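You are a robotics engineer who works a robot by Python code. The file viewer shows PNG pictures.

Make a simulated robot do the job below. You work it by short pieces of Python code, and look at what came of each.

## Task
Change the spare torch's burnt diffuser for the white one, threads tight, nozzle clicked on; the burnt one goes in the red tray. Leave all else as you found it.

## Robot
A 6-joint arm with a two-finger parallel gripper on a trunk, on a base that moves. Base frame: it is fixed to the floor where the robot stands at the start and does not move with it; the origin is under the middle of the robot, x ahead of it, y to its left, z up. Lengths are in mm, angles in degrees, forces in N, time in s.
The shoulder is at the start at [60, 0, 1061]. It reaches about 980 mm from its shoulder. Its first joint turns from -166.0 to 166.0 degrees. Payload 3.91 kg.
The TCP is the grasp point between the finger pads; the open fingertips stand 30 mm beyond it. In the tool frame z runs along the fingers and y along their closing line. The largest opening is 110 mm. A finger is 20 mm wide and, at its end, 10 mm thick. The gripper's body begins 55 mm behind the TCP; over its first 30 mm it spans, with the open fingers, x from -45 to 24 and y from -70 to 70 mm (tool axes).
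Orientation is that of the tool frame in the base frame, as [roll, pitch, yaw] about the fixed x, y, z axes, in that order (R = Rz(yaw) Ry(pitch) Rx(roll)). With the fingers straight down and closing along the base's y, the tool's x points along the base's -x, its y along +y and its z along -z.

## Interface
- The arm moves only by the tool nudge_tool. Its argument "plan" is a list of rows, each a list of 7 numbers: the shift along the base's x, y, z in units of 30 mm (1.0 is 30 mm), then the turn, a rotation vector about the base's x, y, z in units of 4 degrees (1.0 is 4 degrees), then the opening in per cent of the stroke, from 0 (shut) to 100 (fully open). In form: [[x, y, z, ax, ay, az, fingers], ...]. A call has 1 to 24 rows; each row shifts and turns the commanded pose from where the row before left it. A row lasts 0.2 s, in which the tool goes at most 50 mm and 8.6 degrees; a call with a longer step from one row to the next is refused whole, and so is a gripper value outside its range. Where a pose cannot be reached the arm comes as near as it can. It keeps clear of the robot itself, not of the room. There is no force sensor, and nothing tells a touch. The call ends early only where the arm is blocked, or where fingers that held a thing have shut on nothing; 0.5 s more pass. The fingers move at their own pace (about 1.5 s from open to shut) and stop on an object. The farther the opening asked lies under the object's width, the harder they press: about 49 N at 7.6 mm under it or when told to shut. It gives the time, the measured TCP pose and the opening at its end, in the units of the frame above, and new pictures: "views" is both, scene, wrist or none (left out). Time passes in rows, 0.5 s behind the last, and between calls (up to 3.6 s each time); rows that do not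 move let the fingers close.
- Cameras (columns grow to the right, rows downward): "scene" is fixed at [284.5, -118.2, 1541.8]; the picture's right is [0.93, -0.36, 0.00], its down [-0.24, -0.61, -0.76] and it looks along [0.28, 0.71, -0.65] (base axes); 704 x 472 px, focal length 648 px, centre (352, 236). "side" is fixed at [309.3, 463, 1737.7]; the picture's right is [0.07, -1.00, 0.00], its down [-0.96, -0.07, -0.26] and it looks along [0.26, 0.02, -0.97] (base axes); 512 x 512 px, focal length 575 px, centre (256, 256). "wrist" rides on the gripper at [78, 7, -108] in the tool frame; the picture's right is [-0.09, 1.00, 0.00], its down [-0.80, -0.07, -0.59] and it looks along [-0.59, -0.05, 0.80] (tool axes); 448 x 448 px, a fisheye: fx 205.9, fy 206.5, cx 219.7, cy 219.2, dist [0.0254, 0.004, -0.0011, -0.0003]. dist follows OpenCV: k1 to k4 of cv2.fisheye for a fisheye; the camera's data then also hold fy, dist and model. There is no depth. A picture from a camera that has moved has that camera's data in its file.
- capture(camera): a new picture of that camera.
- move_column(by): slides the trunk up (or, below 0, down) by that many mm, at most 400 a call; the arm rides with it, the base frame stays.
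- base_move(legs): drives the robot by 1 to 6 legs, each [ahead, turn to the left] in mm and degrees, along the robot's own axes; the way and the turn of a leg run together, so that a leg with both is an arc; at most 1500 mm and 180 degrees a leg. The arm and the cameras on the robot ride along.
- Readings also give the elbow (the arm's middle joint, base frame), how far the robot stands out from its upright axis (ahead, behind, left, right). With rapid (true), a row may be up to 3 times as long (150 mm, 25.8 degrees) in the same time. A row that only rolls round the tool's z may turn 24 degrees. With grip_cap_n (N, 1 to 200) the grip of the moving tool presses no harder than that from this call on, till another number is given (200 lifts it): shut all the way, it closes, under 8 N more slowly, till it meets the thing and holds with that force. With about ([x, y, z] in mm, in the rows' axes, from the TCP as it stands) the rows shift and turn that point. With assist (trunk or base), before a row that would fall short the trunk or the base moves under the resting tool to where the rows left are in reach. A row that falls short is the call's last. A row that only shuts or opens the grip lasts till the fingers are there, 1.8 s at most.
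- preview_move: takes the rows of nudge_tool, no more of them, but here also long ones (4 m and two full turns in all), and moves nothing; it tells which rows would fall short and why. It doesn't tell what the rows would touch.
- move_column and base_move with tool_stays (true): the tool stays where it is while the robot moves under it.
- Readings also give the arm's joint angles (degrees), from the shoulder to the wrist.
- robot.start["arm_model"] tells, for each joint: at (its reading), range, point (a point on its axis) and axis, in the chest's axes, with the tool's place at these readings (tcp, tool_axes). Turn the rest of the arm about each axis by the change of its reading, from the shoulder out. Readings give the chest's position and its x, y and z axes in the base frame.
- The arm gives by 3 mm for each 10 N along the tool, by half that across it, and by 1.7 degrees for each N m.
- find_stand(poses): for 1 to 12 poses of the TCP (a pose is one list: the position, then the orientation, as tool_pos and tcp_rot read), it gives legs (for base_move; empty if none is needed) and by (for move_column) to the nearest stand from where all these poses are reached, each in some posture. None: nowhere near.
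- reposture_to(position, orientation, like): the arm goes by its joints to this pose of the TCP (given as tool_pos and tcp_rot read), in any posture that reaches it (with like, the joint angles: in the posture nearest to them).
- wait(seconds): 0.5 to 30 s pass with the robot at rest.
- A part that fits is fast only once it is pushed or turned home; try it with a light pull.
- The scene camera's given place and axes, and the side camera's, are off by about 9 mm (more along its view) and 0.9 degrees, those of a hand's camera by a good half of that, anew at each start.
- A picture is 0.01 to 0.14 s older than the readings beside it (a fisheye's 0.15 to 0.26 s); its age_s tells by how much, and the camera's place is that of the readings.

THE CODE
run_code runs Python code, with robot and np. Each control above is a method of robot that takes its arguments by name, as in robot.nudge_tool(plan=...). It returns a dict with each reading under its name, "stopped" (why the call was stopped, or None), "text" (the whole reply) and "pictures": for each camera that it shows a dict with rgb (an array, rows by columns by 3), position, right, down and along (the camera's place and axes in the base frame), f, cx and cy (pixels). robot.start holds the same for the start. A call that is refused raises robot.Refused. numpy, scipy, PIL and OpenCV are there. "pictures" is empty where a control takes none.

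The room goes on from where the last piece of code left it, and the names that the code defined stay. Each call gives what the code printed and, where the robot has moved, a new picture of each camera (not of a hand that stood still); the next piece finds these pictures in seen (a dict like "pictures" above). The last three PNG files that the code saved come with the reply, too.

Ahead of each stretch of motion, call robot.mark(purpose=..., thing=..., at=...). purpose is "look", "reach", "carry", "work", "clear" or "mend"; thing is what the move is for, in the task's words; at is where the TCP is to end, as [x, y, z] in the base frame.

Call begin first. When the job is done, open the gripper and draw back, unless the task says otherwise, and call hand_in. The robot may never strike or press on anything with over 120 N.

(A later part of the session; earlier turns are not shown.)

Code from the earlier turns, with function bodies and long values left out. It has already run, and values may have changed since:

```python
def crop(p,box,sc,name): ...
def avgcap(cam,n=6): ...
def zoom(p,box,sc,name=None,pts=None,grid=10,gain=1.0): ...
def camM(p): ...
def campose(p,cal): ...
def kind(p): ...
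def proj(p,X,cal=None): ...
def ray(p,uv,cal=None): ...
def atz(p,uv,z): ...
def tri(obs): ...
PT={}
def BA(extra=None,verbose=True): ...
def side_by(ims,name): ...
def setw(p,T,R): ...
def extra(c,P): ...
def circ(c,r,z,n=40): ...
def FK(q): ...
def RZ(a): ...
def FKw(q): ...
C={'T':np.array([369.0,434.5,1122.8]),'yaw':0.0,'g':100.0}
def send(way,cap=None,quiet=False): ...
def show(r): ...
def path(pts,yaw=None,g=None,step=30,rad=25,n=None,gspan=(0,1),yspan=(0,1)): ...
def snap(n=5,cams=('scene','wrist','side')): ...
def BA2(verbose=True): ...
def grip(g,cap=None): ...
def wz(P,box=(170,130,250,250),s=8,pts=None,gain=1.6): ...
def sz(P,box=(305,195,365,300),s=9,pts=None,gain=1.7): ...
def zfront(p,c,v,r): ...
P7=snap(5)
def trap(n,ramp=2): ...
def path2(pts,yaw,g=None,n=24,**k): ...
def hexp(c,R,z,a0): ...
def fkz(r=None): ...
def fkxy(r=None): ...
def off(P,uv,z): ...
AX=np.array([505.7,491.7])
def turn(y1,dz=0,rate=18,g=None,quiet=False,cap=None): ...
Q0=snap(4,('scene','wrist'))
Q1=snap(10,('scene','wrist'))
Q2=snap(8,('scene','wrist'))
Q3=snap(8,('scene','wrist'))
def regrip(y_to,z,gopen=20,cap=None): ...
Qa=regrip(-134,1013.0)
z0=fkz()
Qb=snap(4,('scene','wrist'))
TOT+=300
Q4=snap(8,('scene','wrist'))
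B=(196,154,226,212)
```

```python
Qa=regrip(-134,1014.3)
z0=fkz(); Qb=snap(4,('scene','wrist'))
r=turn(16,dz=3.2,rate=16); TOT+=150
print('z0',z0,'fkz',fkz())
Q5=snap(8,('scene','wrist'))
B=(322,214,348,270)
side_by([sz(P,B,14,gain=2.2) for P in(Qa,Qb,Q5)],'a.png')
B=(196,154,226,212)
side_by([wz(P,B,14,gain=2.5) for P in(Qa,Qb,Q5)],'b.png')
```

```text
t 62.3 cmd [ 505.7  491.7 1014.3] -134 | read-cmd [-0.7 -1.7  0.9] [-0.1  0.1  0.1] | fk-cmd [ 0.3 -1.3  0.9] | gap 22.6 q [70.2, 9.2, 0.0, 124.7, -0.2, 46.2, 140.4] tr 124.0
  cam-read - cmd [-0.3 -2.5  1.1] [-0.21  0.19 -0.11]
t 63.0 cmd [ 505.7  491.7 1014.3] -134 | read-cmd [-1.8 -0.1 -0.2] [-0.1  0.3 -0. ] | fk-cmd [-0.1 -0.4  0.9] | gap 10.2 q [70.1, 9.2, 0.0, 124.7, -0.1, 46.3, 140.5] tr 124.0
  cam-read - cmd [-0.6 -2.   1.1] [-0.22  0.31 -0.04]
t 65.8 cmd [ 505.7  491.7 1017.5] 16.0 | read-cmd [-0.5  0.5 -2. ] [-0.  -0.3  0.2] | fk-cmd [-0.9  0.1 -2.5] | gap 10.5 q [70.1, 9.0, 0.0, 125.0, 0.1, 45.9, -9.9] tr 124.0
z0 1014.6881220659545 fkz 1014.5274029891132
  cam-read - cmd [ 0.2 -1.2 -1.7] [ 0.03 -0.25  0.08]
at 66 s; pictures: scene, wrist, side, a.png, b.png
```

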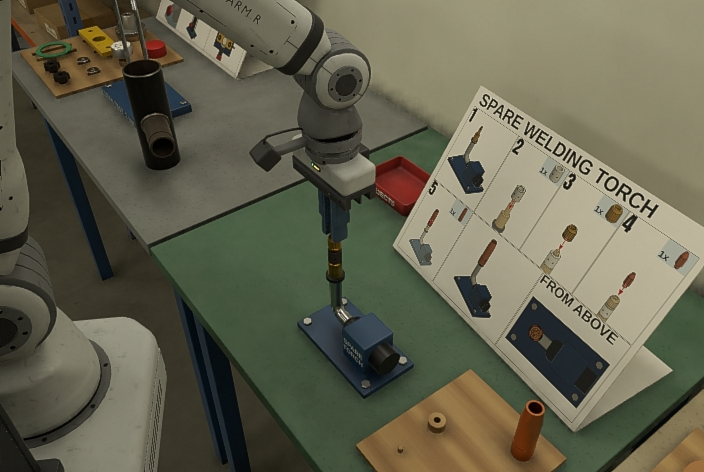

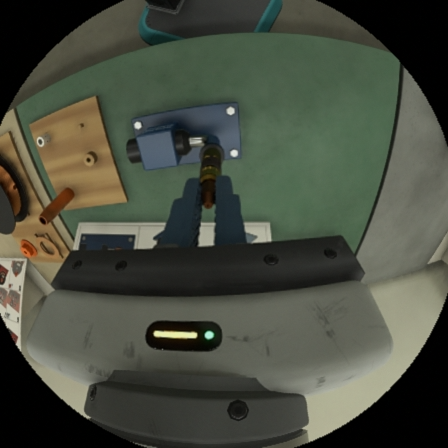

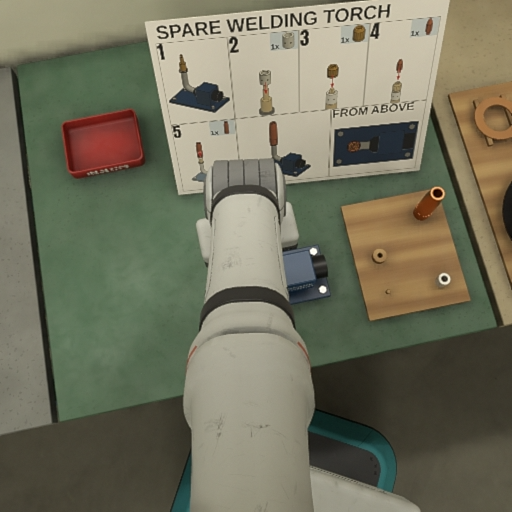

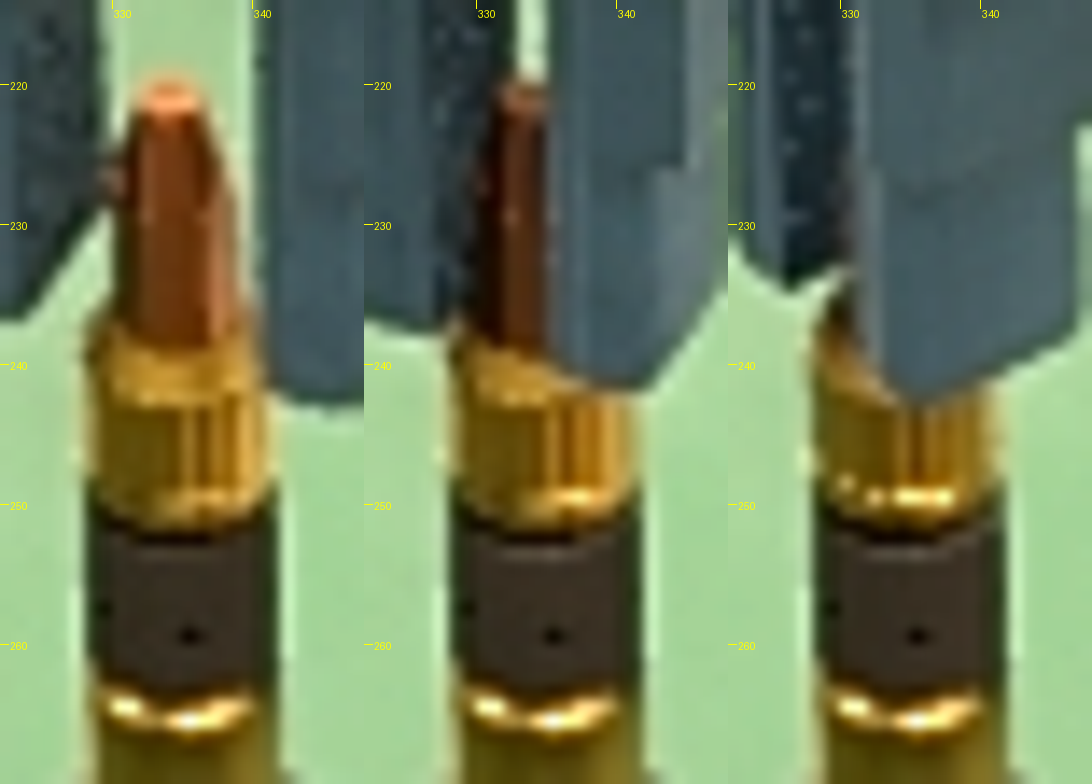

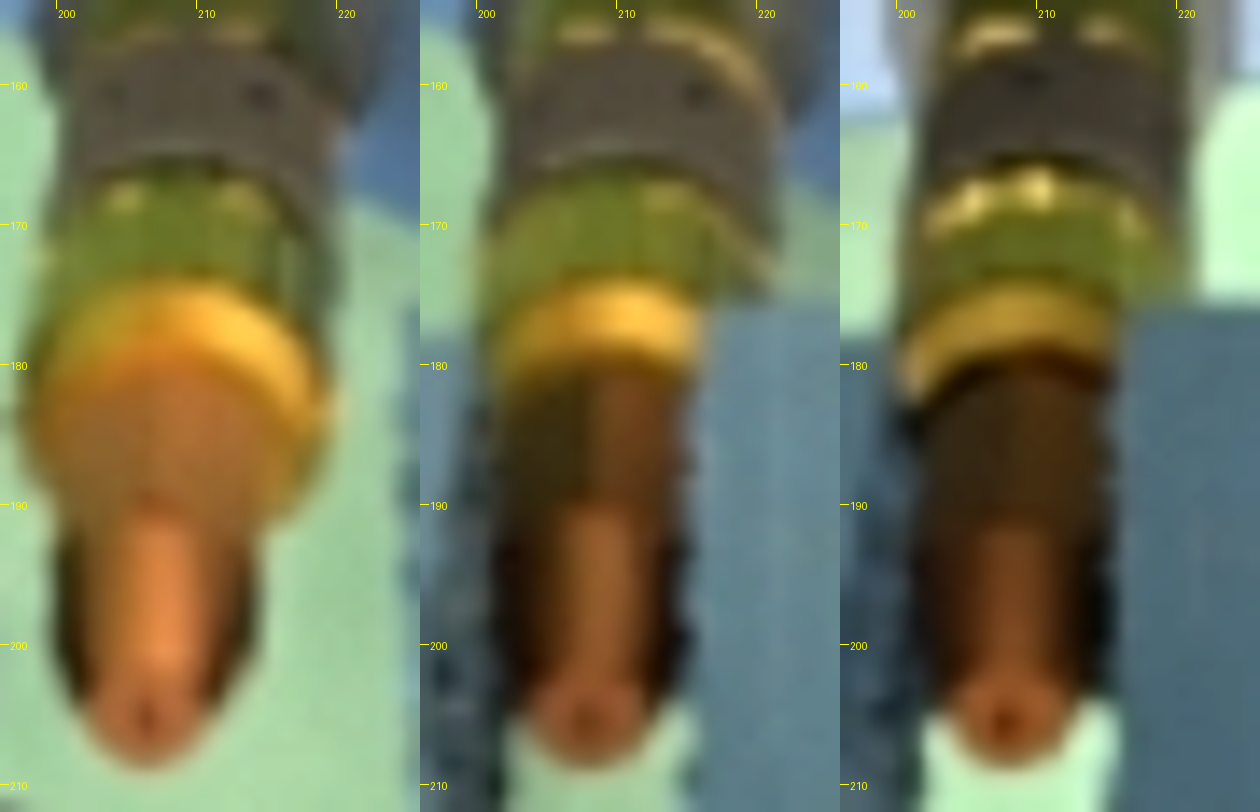

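```python
r=turn(166,dz=0.7,rate=16); TOT+=150
print('fkz',fkz())
Q6=snap(8,('scene','wrist'))
def cmp(Ps,B1=(322,210,348,270),B2=(196,154,226,212),s=13):
    side_by([sz(P,B1,s,gain=2.2) for P in Ps],'a.png'); side_by([wz(P,B2,s,gain=2.3) for P in Ps],'b.png')
cmp([Q4,Q5,Q6])
```

```text
t 68.5 cmd [ 505.7  491.7 1018.2] 166.0 | read-cmd [-0.3 -1.2 -2.1] [-0.   0.4  0.2] | fk-cmd [-0.8  0.1 -2.3] | gap 10.5 q [70.1, 9.1, 0.0, 124.7, 0.1, 46.5, -159.9] tr 124.0
fkz 1015.3770497631921
  cam-read - cmd [-0.4 -1.  -1.9] [0.14 0.44 0.25]
at 68 s; pictures: scene, wrist, side, a.png, b.png
```

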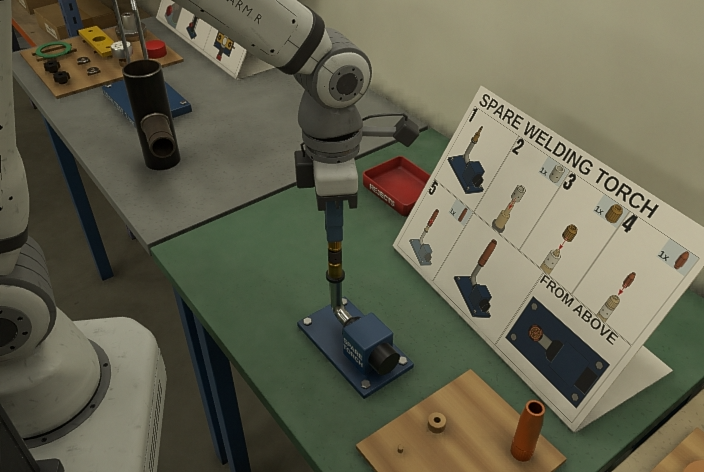

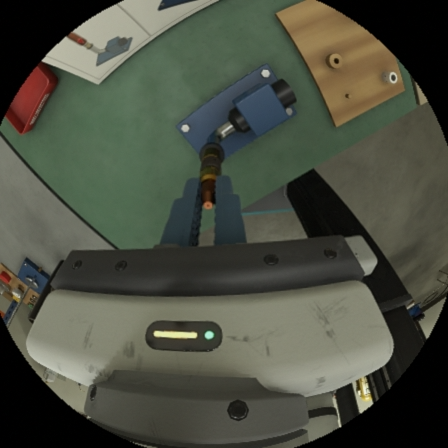

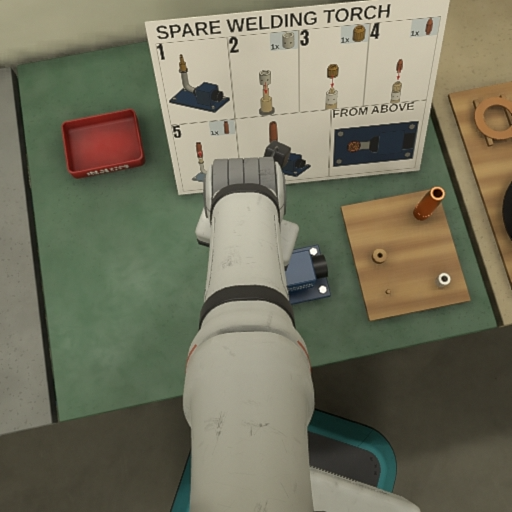

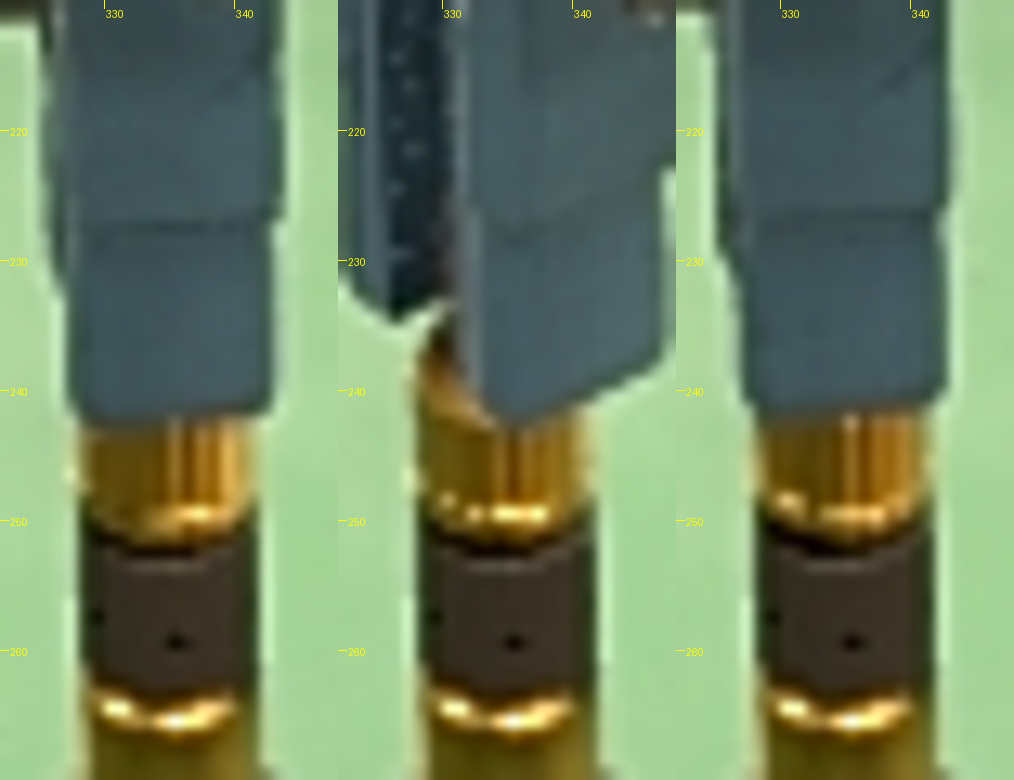

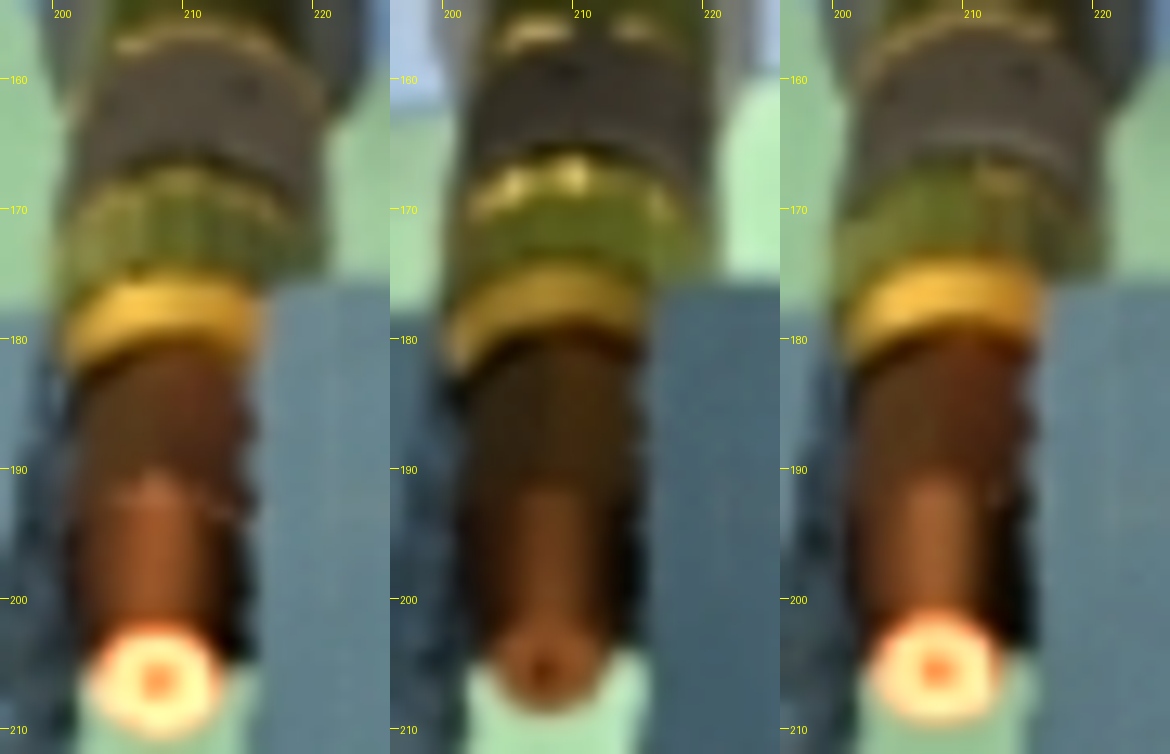

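```python
for nm,P in[('0',Q0),('120',Q1),('234',Q2),('330',Q3),('630',Q4),('630b',Qb),('780',Q5),('930',Q6)]:
    a=P['scene']['f32'][245:256,331:338].mean(1)
    print(nm,(a[:,0]-a[:,2]).round(0))
for nm,P in[('330',Q3),('630',Q4),('930',Q6)]:
    a=P['scene']['f32'][238:247,331:338].mean(1); print(nm,(a[:,0]-a[:,2]).round(0))
for nm,P in[('0',Q0),('330',Q3),('630',Q4),('630b',Qb),('930',Q6)]:
    a=P['wrist']['f32'][152:184,208:212].mean(1); print(nm,(a[:,0]-a[:,2]).round(0).astype(int))
```

```text
0 [36. 44. 47. 47. 50. 51. 46. 32. 19. 12.  9.]
120 [40. 48. 50. 51. 54. 57. 47. 30. 17. 11. 10.]
234 [53. 54. 54. 57. 60. 58. 44. 26. 15. 10. 10.]
330 [39. 41. 42. 44. 52. 53. 40. 18. 13. 10. 10.]
630 [45. 45. 46. 49. 52. 46. 32. 14. 11. 10. 10.]
630b [49. 49. 49. 52. 54. 46. 31. 13. 12. 10. 10.]
780 [45. 47. 49. 55. 58. 46. 24. 11. 10. 10. 10.]
930 [44. 45. 46. 51. 53. 41. 20. 11. 10. 10. 10.]
330 [-12. -12. -12.  -9.   1.  17.  32.  39.  41.]
630 [-12. -12. -10.  -4.  10.  29.  41.  45.  45.]
930 [-13. -12.  -7.   6.  25.  39.  43.  44.  45.]
0 [18 18 20 22 23 22 17 12 10  9  9 10 11 15 24 34 37 34 30 30 34 43 58 72 78 78 71 61 50 43 39 37]
330 [18 19 24 30 32 25 16 11 10 10 10 10 10 14 22 31 34 31 29 29 33 43 57 70 75 73 63 48 34 30 28 27]
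630 [18 19 22 27 27 21 14 11 10 10 10  9 10 12 20 29 31 29 25 24 25 30 40 54 65 68 64 54 43 36 32 30]
630b [18 19 20 21 19 14 10  9  9  9  9  9 10 13 19 25 28 28 28 29 32 41 54 67 71 68 58 46 37 32 31 30]
930 [14 20 26 27 21 14 11 10 10 10  9  9  9 12 18 24 27 27 27 28 33 44 58 68 71 67 57 46 38 33 30 29]
at 68 s; pictures: none, as the robot has not moved
```

```python
def freed(): return fkz()>C['T'][2]-1.2
Qa=regrip(-134,1014.5)
z0=fkz(); Qb=snap(4,('scene','wrist'))
r=turn(46,dz=3.3,rate=16); TOT+=180
print('z0',z0,'fkz',fkz())
Q7=snap(4,('scene','wrist'))
if not freed():
    r=turn(166,dz=0.4,rate=16); TOT+=120
Q8=snap(6,('scene','wrist'))
print(TOT,fkz(),freed())
cmp([Qb,Q7,Q8])
```

```text
t 72.6 cmd [ 505.7  491.7 1014.5] -134 | read-cmd [-1.7 -0.9  1.2] [-0.1  0.2 -0.1] | fk-cmd [-0.1 -0.4  0.7] | gap 22.4 q [70.1, 9.2, 0.0, 124.7, -0.1, 46.3, 140.4] tr 124.0
  cam-read - cmd [-0.8 -1.8  1.4] [-0.15  0.34 -0.08]
t 73.3 cmd [ 505.7  491.7 1014.5] -134 | read-cmd [-1.9 -0.5  1. ] [-0.   0.3 -0.1] | fk-cmd [-0.2 -0.1  0.7] | gap 10.5 q [70.1, 9.2, 0.0, 124.7, 0.0, 46.3, 140.4] tr 124.0
  cam-read - cmd [-1.1 -1.5  1.2] [-0.13  0.38 -0.09]
t 76.6 cmd [ 505.7  491.7 1017.8] 46.0 | read-cmd [-0.6 -0.3 -2.7] [0.1 0.  0.2] | fk-cmd [-0.8 -0.4 -2.3] | gap 10.5 q [70.2, 9.0, 0.0, 124.9, 0.2, 46.1, -40.1] tr 124.0
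z0 1014.6878663903025 fkz 1015.0381904450945
  cam-read - cmd [ 0.8 -0.8 -0.5] [ 0.14 -0.12  0.23]
t 78.9 cmd [ 505.7  491.7 1018.2] 166.0 | read-cmd [-0.1 -0.1 -2.6] [-0.1  0.3  0.1] | fk-cmd [-0.4 -0.4 -1.8] | gap 10.5 q [70.1, 9.1, 0.0, 124.6, -0.1, 46.6, -159.6] tr 124.0
  cam-read - cmd [ 0.2 -1.1 -2.3] [-0.13  0.41  0.11]
1230 1015.8893383218119 False
at 79 s; pictures: scene, wrist, side, a.png, b.png
```

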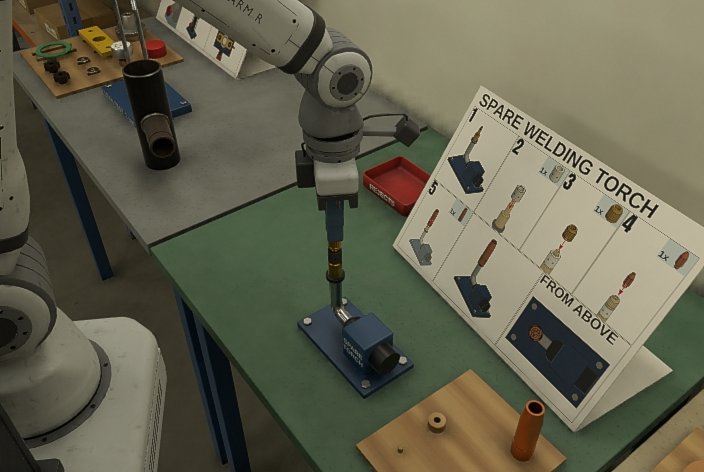

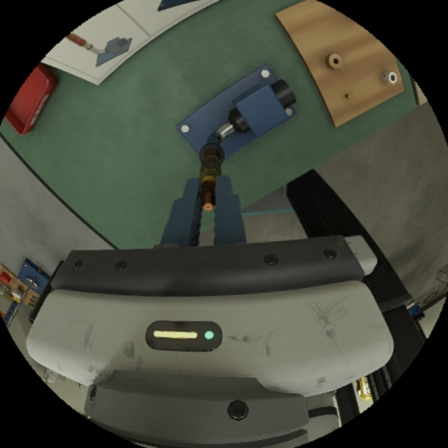

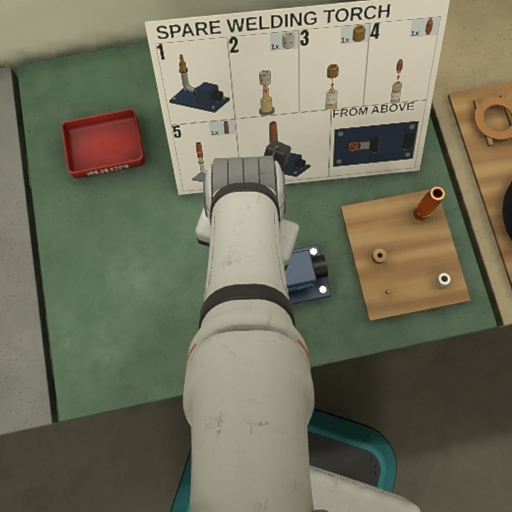

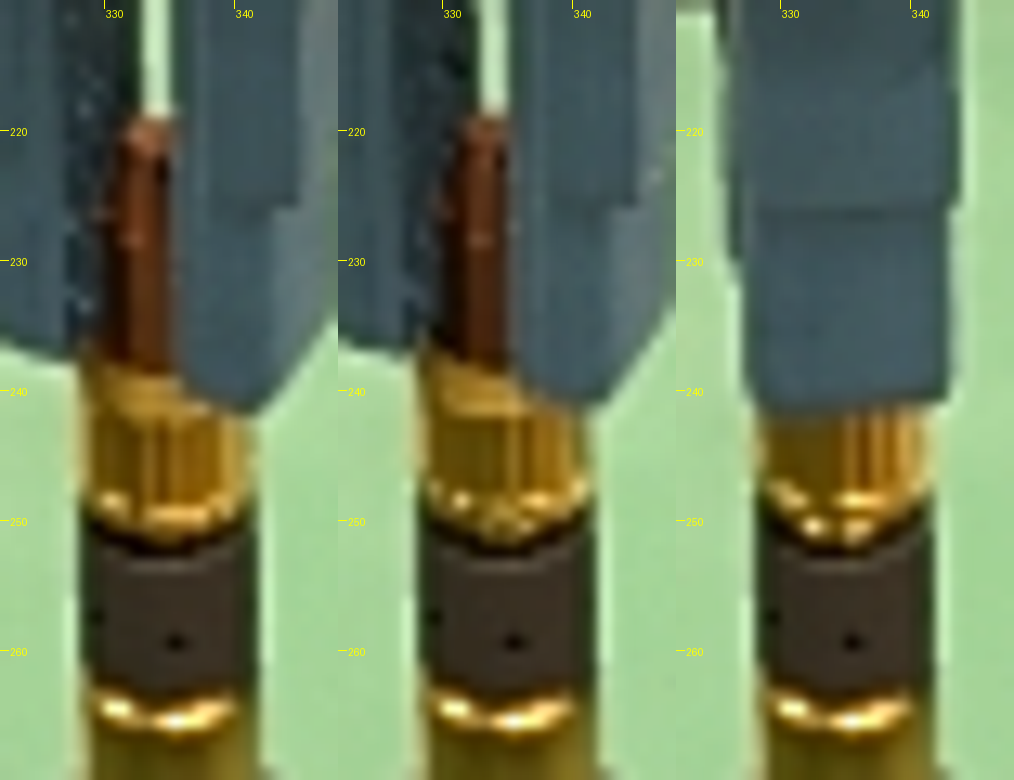

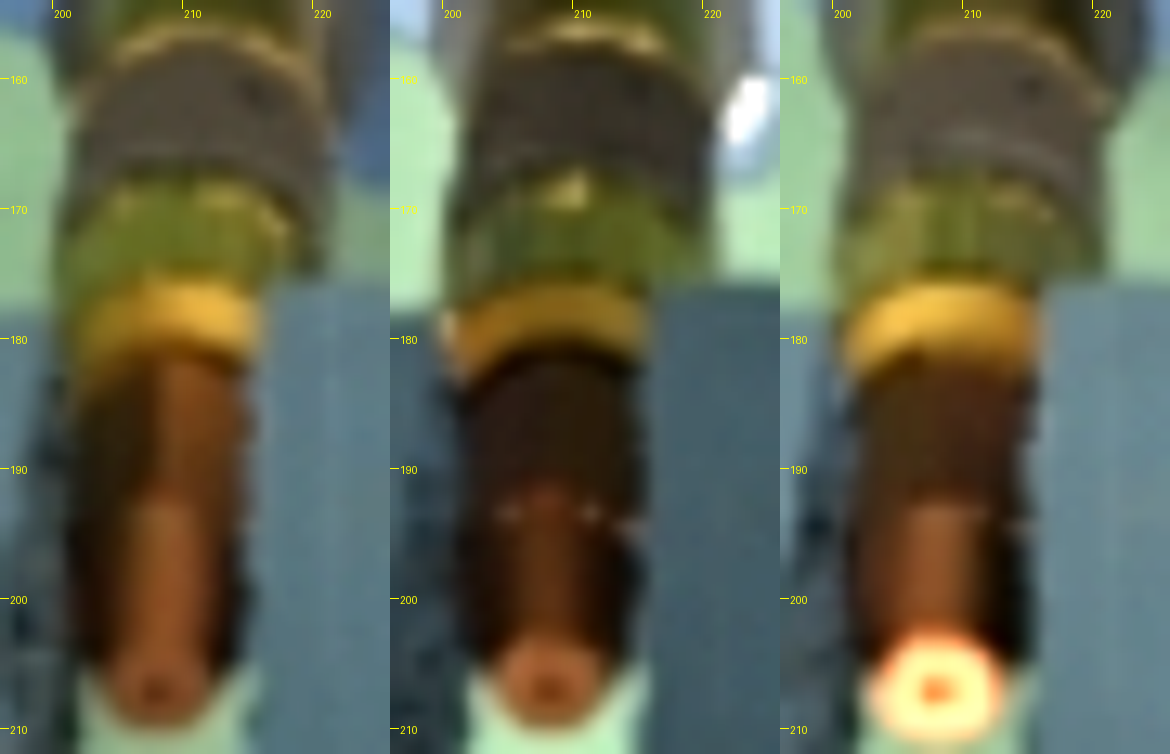

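```python
Qa=regrip(-134,1015.7)
z0=fkz(); Qb=snap(4,('scene','wrist'))
r=turn(46,dz=3.3,rate=16); TOT+=180
print('z0',z0,'fkz',fkz())
Q9=snap(4,('scene','wrist'))
if not freed():
    r=turn(166,dz=0.4,rate=16); TOT+=120
Q10=snap(6,('scene','wrist'))
print(TOT,fkz(),freed())
cmp([Qb,Q9,Q10])
```

```text
t 83.0 cmd [ 505.7  491.7 1015.7] -134 | read-cmd [-1.1 -1.5  1.6] [-0.1  0.1  0. ] | fk-cmd [-1.  -0.7  0.9] | gap 22.3 q [70.1, 9.0, 0.0, 124.7, -0.2, 46.6, 140.5] tr 124.0
  cam-read - cmd [ 0.4 -1.5  1.4] [-0.29  0.34 -0.03]
t 83.5 cmd [ 505.7  491.7 1015.7] -134 | read-cmd [-1.2 -1.4  1.4] [-0.1  0.2 -0.1] | fk-cmd [-1.  -0.7  0.9] | gap 10.3 q [70.1, 9.0, 0.0, 124.7, -0.2, 46.6, 140.6] tr 124.0
  cam-read - cmd [ 0.3 -1.3  1.2] [-0.29  0.36 -0.08]
t 86.7 cmd [ 505.7  491.7 1019. ] 46.0 | read-cmd [ 0.1  0.7 -1.2] [0.3 0.  0. ] | fk-cmd [-0.6 -0.1 -1.6] | gap 10.3 q [70.2, 8.8, 0.0, 124.8, 0.3, 46.3, -39.9] tr 124.0
z0 1016.0648865896758 fkz 1016.9219034369202
  cam-read - cmd [ 1.4  0.5 -0.8] [ 0.29 -0.12 -0.04]
t 89.1 cmd [ 505.7  491.7 1019.4] 166.0 | read-cmd [-0.7 -1.4  2. ] [ 0.1  0.3 -0.1] | fk-cmd [-0.3 -1.   1.3] | gap 10.3 q [70.3, 8.7, 0.0, 124.3, 0.2, 47.3, -160.0] tr 124.0
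  cam-read - cmd [-1.1 -2.9  1.6] [ 0.07  0.38 -0.03]
1530 1020.1863994306672 True
at 89 s; pictures: scene, wrist, side, a.png, b.png
```

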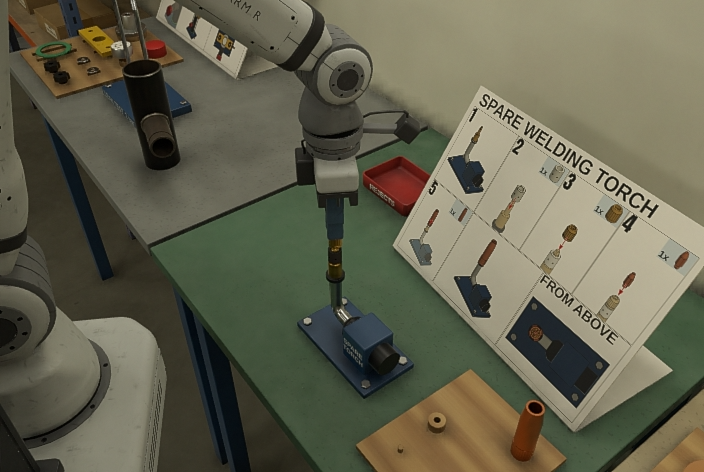

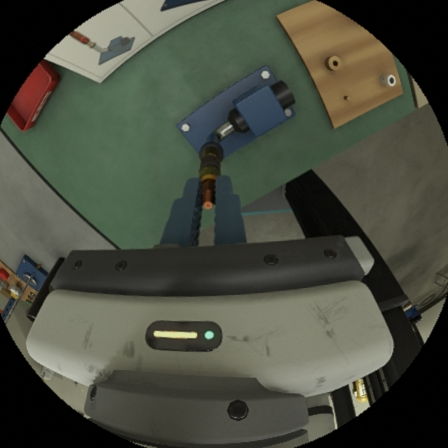

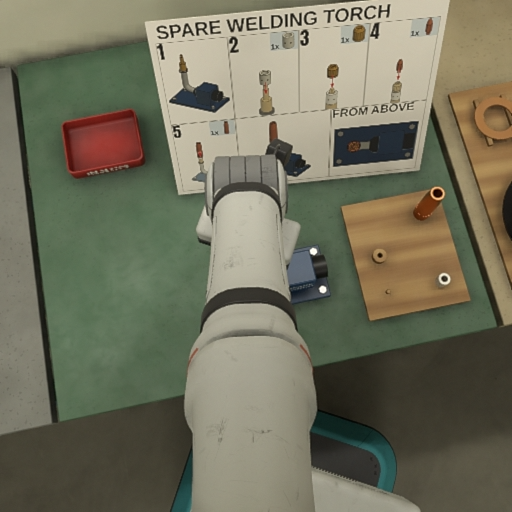

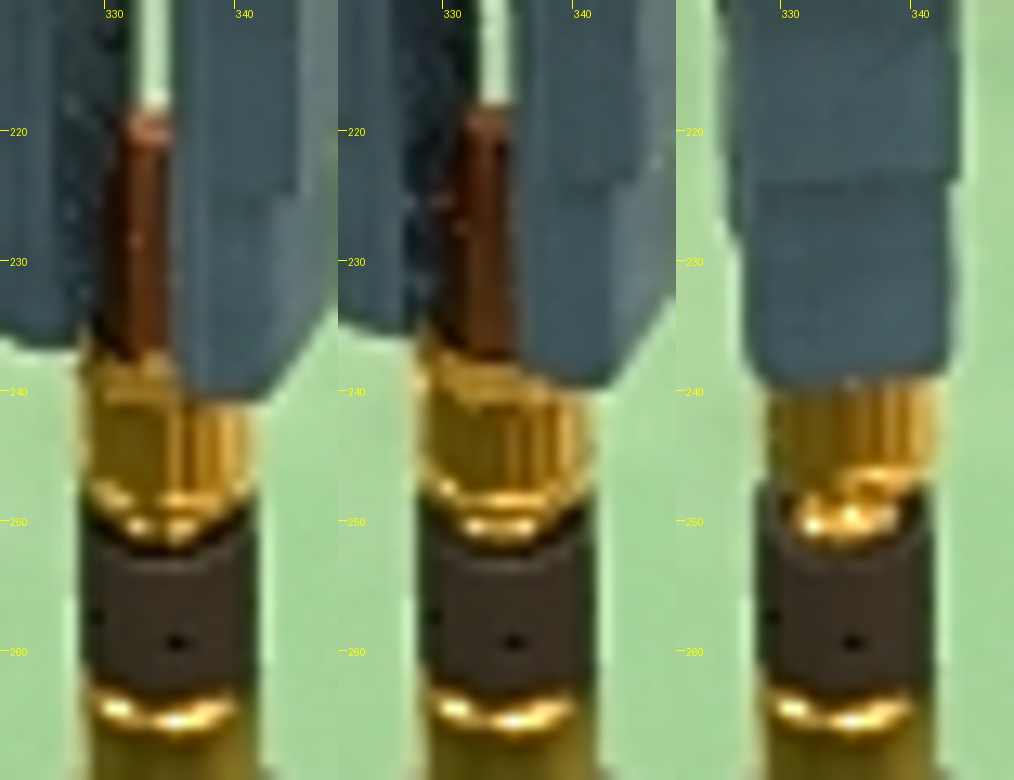

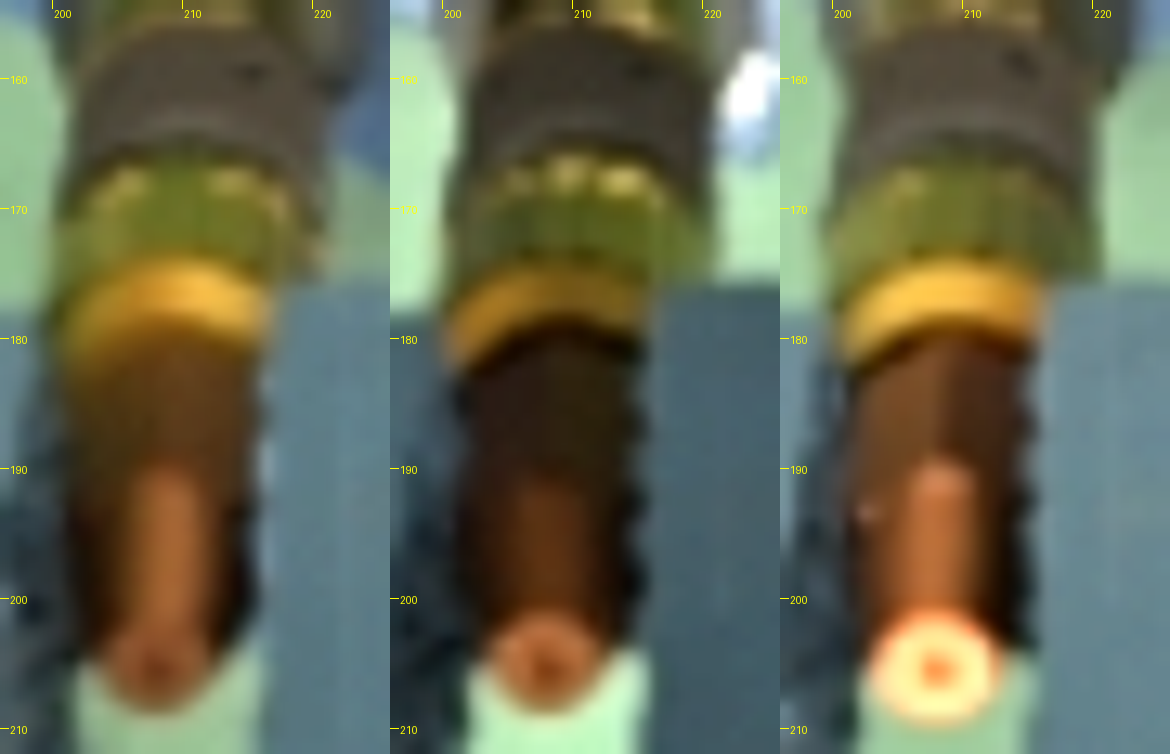

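```python
PS=PT['pegS'][:2]+[0.3,-1.2]
robot.mark(purpose='carry',thing='tip holder with contact tip (to its peg on the board)',at=[round(PS[0],1),round(PS[1],1),858])
r=send(path([[*AX,1034]],step=7))
if fkz()>1032:
    r=send(path([[*AX,1062],[507,400,1045],[*PS,960],[*PS,895]],yaw=136,step=32,rad=35,yspan=(.1,.9)))
U1=snap(8)
w=U1['wrist']
pts=np.vstack([circ(PS,2.9,816,10),circ(PS,8.5,895-51.6,16)])
side_by([wz(U1,(185,135,240,215),11,pts=pts),sz(U1,(380,400,435,465),13,pts=pts)],'a.png')
side_by([sz(U1,(320,230,350,285),16,gain=2),zoom(U1['side'],(232,245,267,285),18,gain=1.2)],'b.png')
```

```text
t 90.2 cmd [ 505.7  491.7 1034. ] 166.0 | read-cmd [-0.4 -1.1  1.4] [ 0.1  0.3 -0.1] | fk-cmd [ 0.1 -1.6  1.4] | gap 10.3 q [70.4, 7.4, 0.0, 123.2, 0.2, 49.7, -160.0] tr 124.0
t 93.9 cmd [510.6 268.3 895. ] 136.0 | read-cmd [-0.8  0.6  2.4] [0.1 0.1 0.1] | fk-cmd [-0.2 -1.1  1.8] | gap 10.3 q [101.0, 26.8, 0.0, 122.5, 0.0, 30.7, -160.4] tr 124.0
  cam-read - cmd [ 0.8 -0.8  1.8] [-0.03  0.12 -0.11]
at 94 s; pictures: scene, wrist, side, a.png, b.png
```

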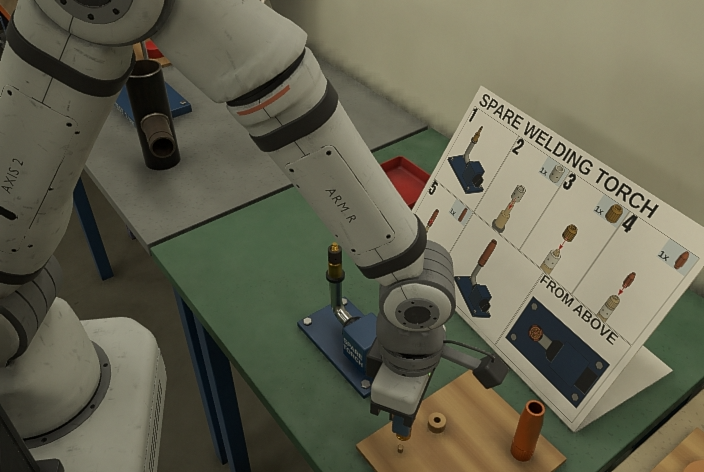

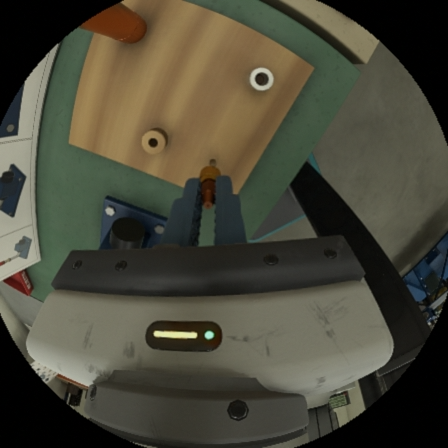

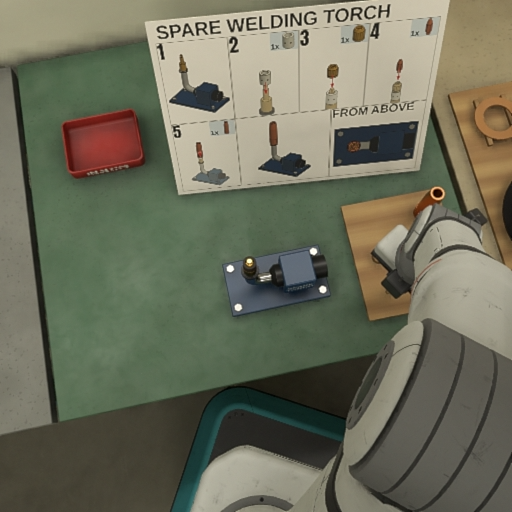

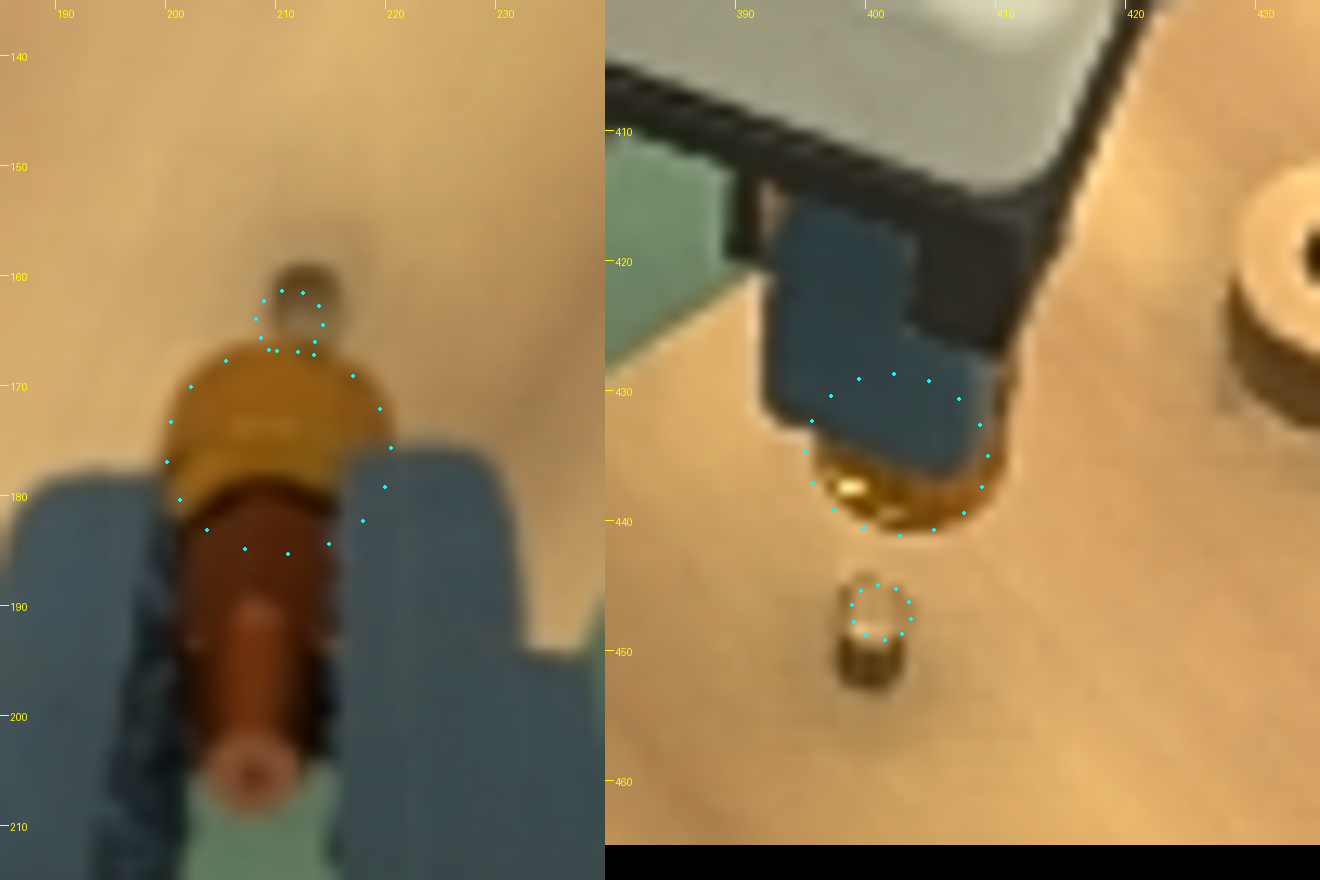

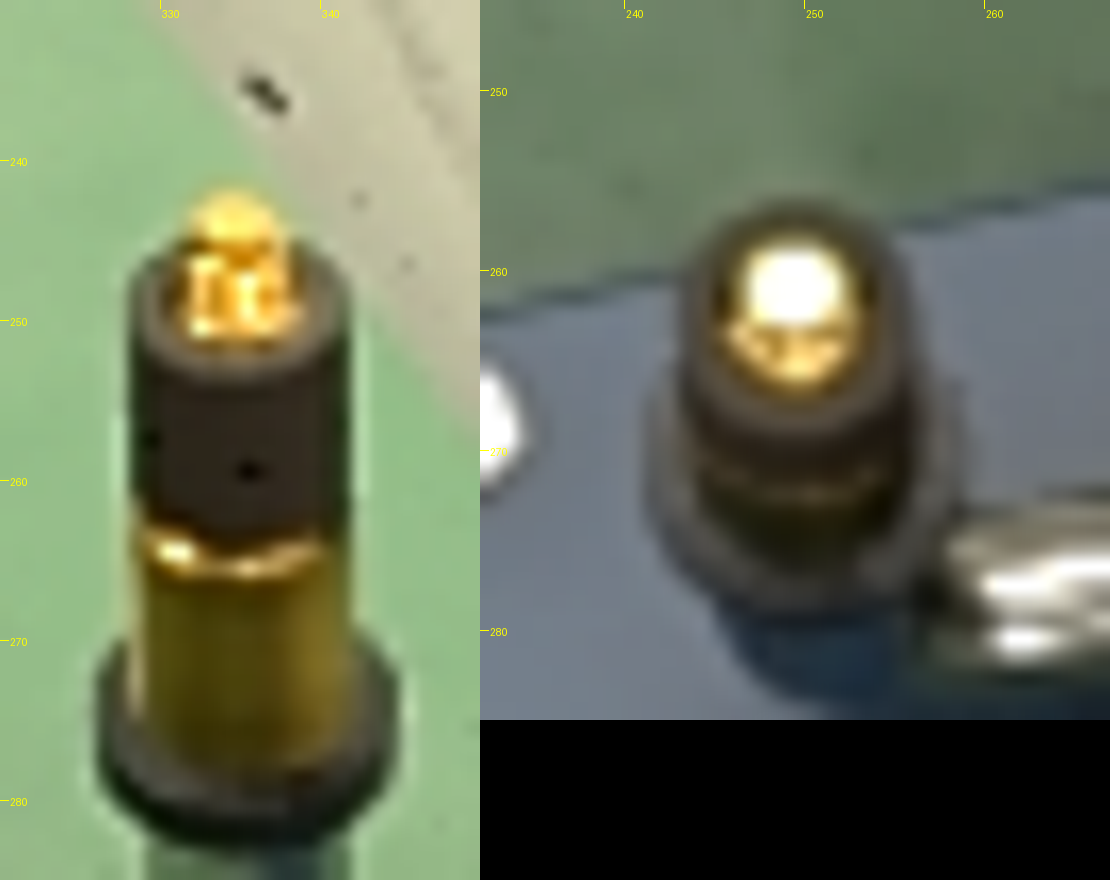

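```python
o=off(U1,(212.6,164.4),816); print(o,fkxy()+o)
o2=off(U1,(261.6,78.8),828.5); print('white',fkxy()+o2)
PS=np.array([509.0,268.0])
r=send(path([[*PS,880],[*PS,863]],step=8,rad=5))
U2=snap(5,('scene','wrist'))
if fkz()<C['T'][2]+2.4:
    r=send(path([[*PS,855.8]],step=4))
U3=snap(5,('scene','wrist'))
side_by([wz(U2,(185,145,240,215),11),wz(U3,(185,145,240,215),11)],'a.png')
pts=circ(PT['pegS'],8.7,806,16)
side_by([sz(U2,(380,420,425,465),13,pts=pts),sz(U3,(380,420,425,465),13,pts=pts)],'b.png')
```

```text
[-1.2937959  -0.25071746] [509.14907909 266.93803277]
white [532.55438874 181.40780275]
t 95.7 cmd [509. 268. 863.] 136.0 | read-cmd [-0.3 -0.1  2.3] [0.1 0.1 0.1] | fk-cmd [-1.4 -0.3  1. ] | gap 10.3 q [101.1, 30.8, 0.0, 123.2, 0.0, 26.2, -160.5] tr 124.0
  cam-read - cmd [ 0.7 -1.6  1.2] [ 0.06  0.14 -0.06]
t 96.5 cmd [509.  268.  855.8] 136.0 | read-cmd [-0.6 -0.8  4.5] [0.1 0.1 0.1] | fk-cmd [-0.5 -0.8  3.9] | gap 10.3 q [101.1, 31.4, 0.0, 123.1, 0.0, 25.6, -160.6] tr 124.0
  cam-read - cmd [-0.  -1.   4.7] [ 0.09  0.19 -0.19]
at 97 s; pictures: scene, wrist, side, a.png, b.png
```

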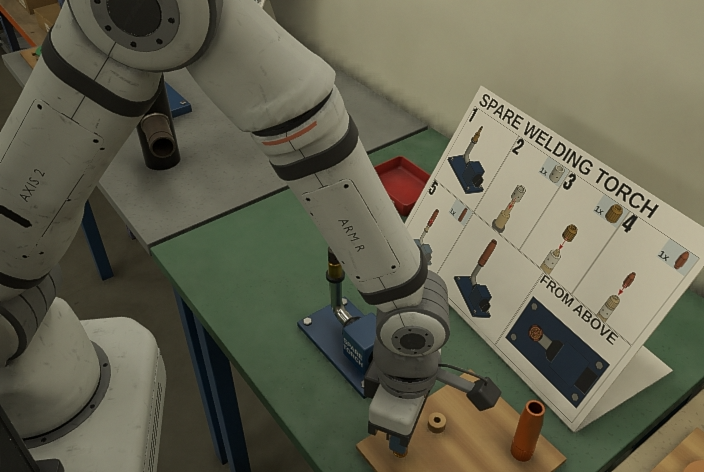

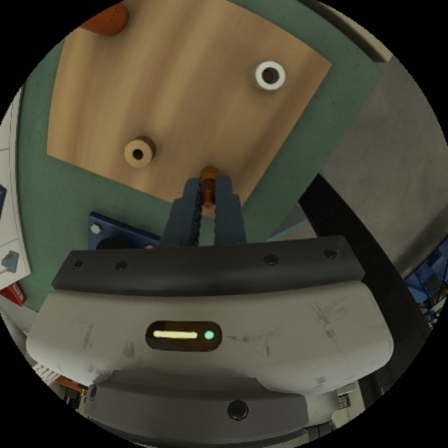

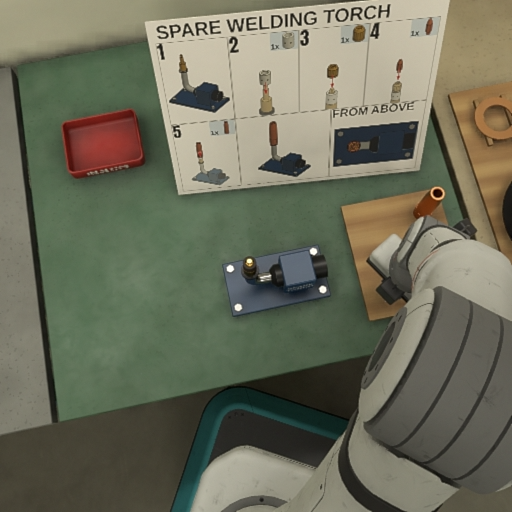

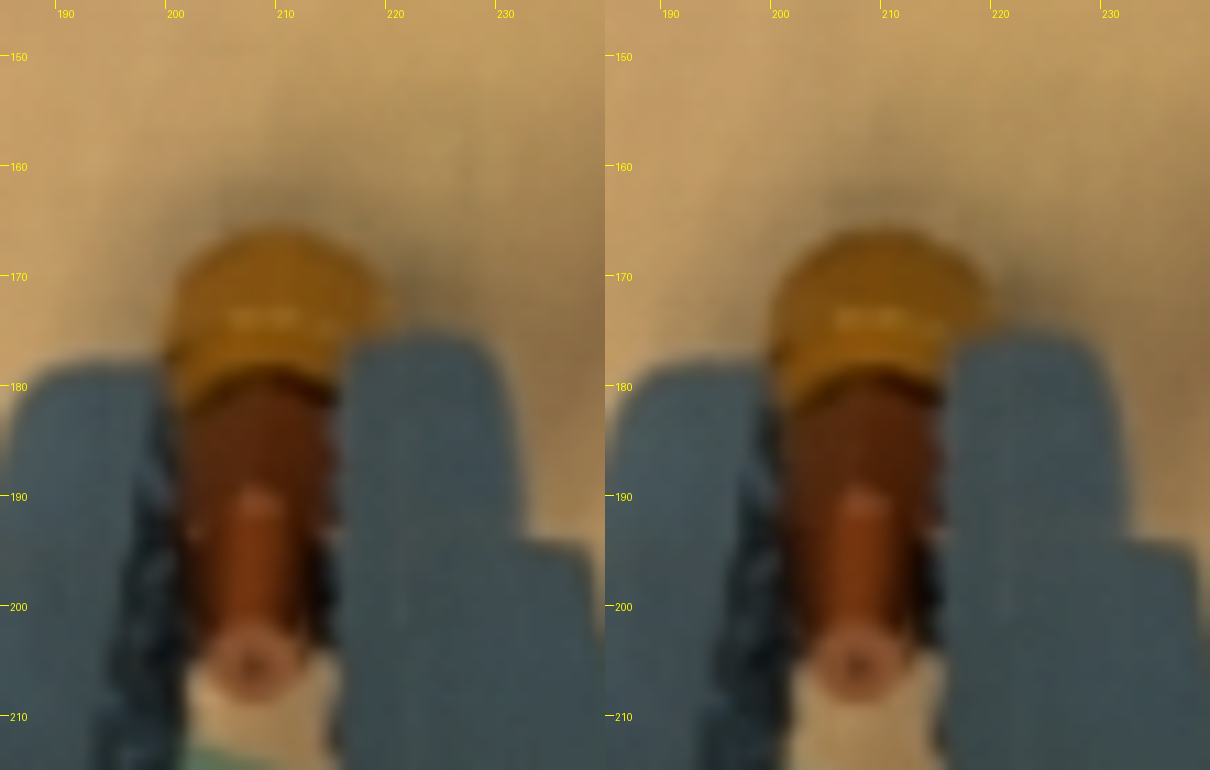

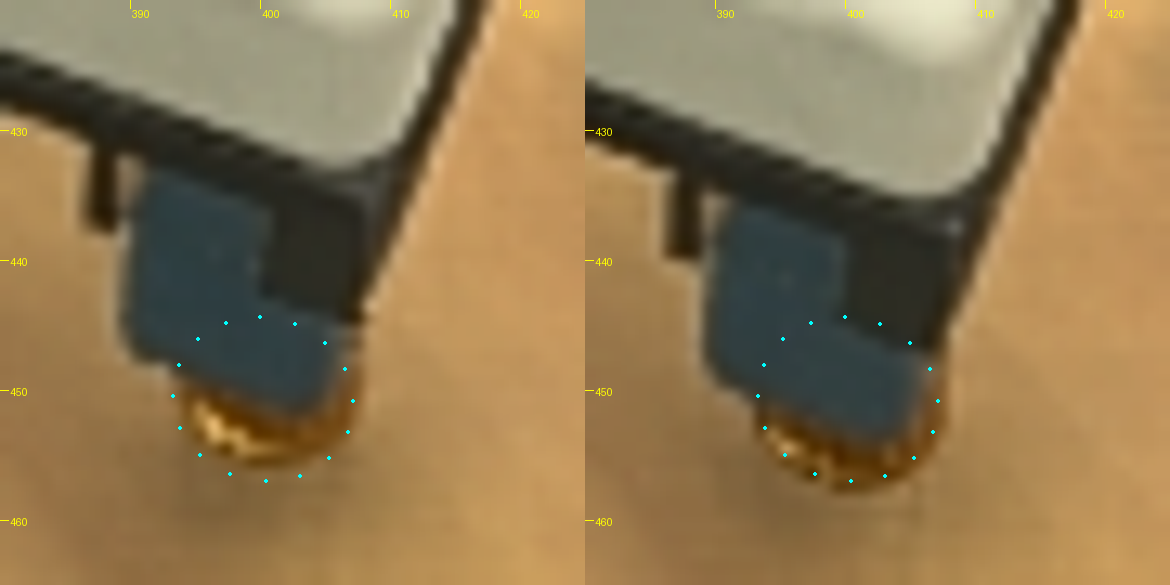

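```python
robot.mark(purpose='clear',thing='tip holder with contact tip',at=[509,268,900])
r=send([(np.array([*PS,858.3]),136,0),(np.array([*PS,858.3]),136,28)])
U4=snap(5,('scene','wrist')); U4['z']=fkz(); U4['xy']=fkxy()
side_by([wz(U4,(185,145,240,215),11),sz(U4,(380,420,425,465),13)],'b.png')
robot.mark(purpose='reach',thing='burnt diffuser',at=[505.7,491.7,974])
r=send(path2([[*PS,945],[507,420,1025],[*AX,1025],[*AX,1004]],16,n=19,rad=40))
D0=snap(5); D0['z']=fkz(); D0['xy']=fkxy()
pts=np.vstack([circ(AX,9,961,16),[[*AX,969]]])
side_by([wz(D0,(185,145,240,205),13,pts=pts),sz(D0,(315,215,360,285),11)],'a.png')
```

```text
t 97.2 cmd [509.  268.  858.3] 136 | read-cmd [-1.1 -0.1  1.6] [0.1 0.1 0.1] | fk-cmd [-1.1 -2.   1.4] | gap 30.6 q [101.3, 31.4, 0.0, 123.1, 0.1, 25.6, -160.8] tr 124.0
  cam-read - cmd [-1.4 -2.7  2.3] [ 0.13  0.13 -0.07]
t 101.4 cmd [ 505.7  491.7 1004. ] 16.0 | read-cmd [0.5 0.7 1.6] [-0.1 -0.1 -0.2] | fk-cmd [-0.3  0.1  1.2] | gap 30.6 q [70.0, 10.0, 0.0, 125.6, -0.2, 44.2, -9.2] tr 124.0
  cam-read - cmd [ 1.1 -0.8  1.4] [-0.02 -0.23 -0.26]
at 101 s; pictures: scene, wrist, side, b.png, a.png
```

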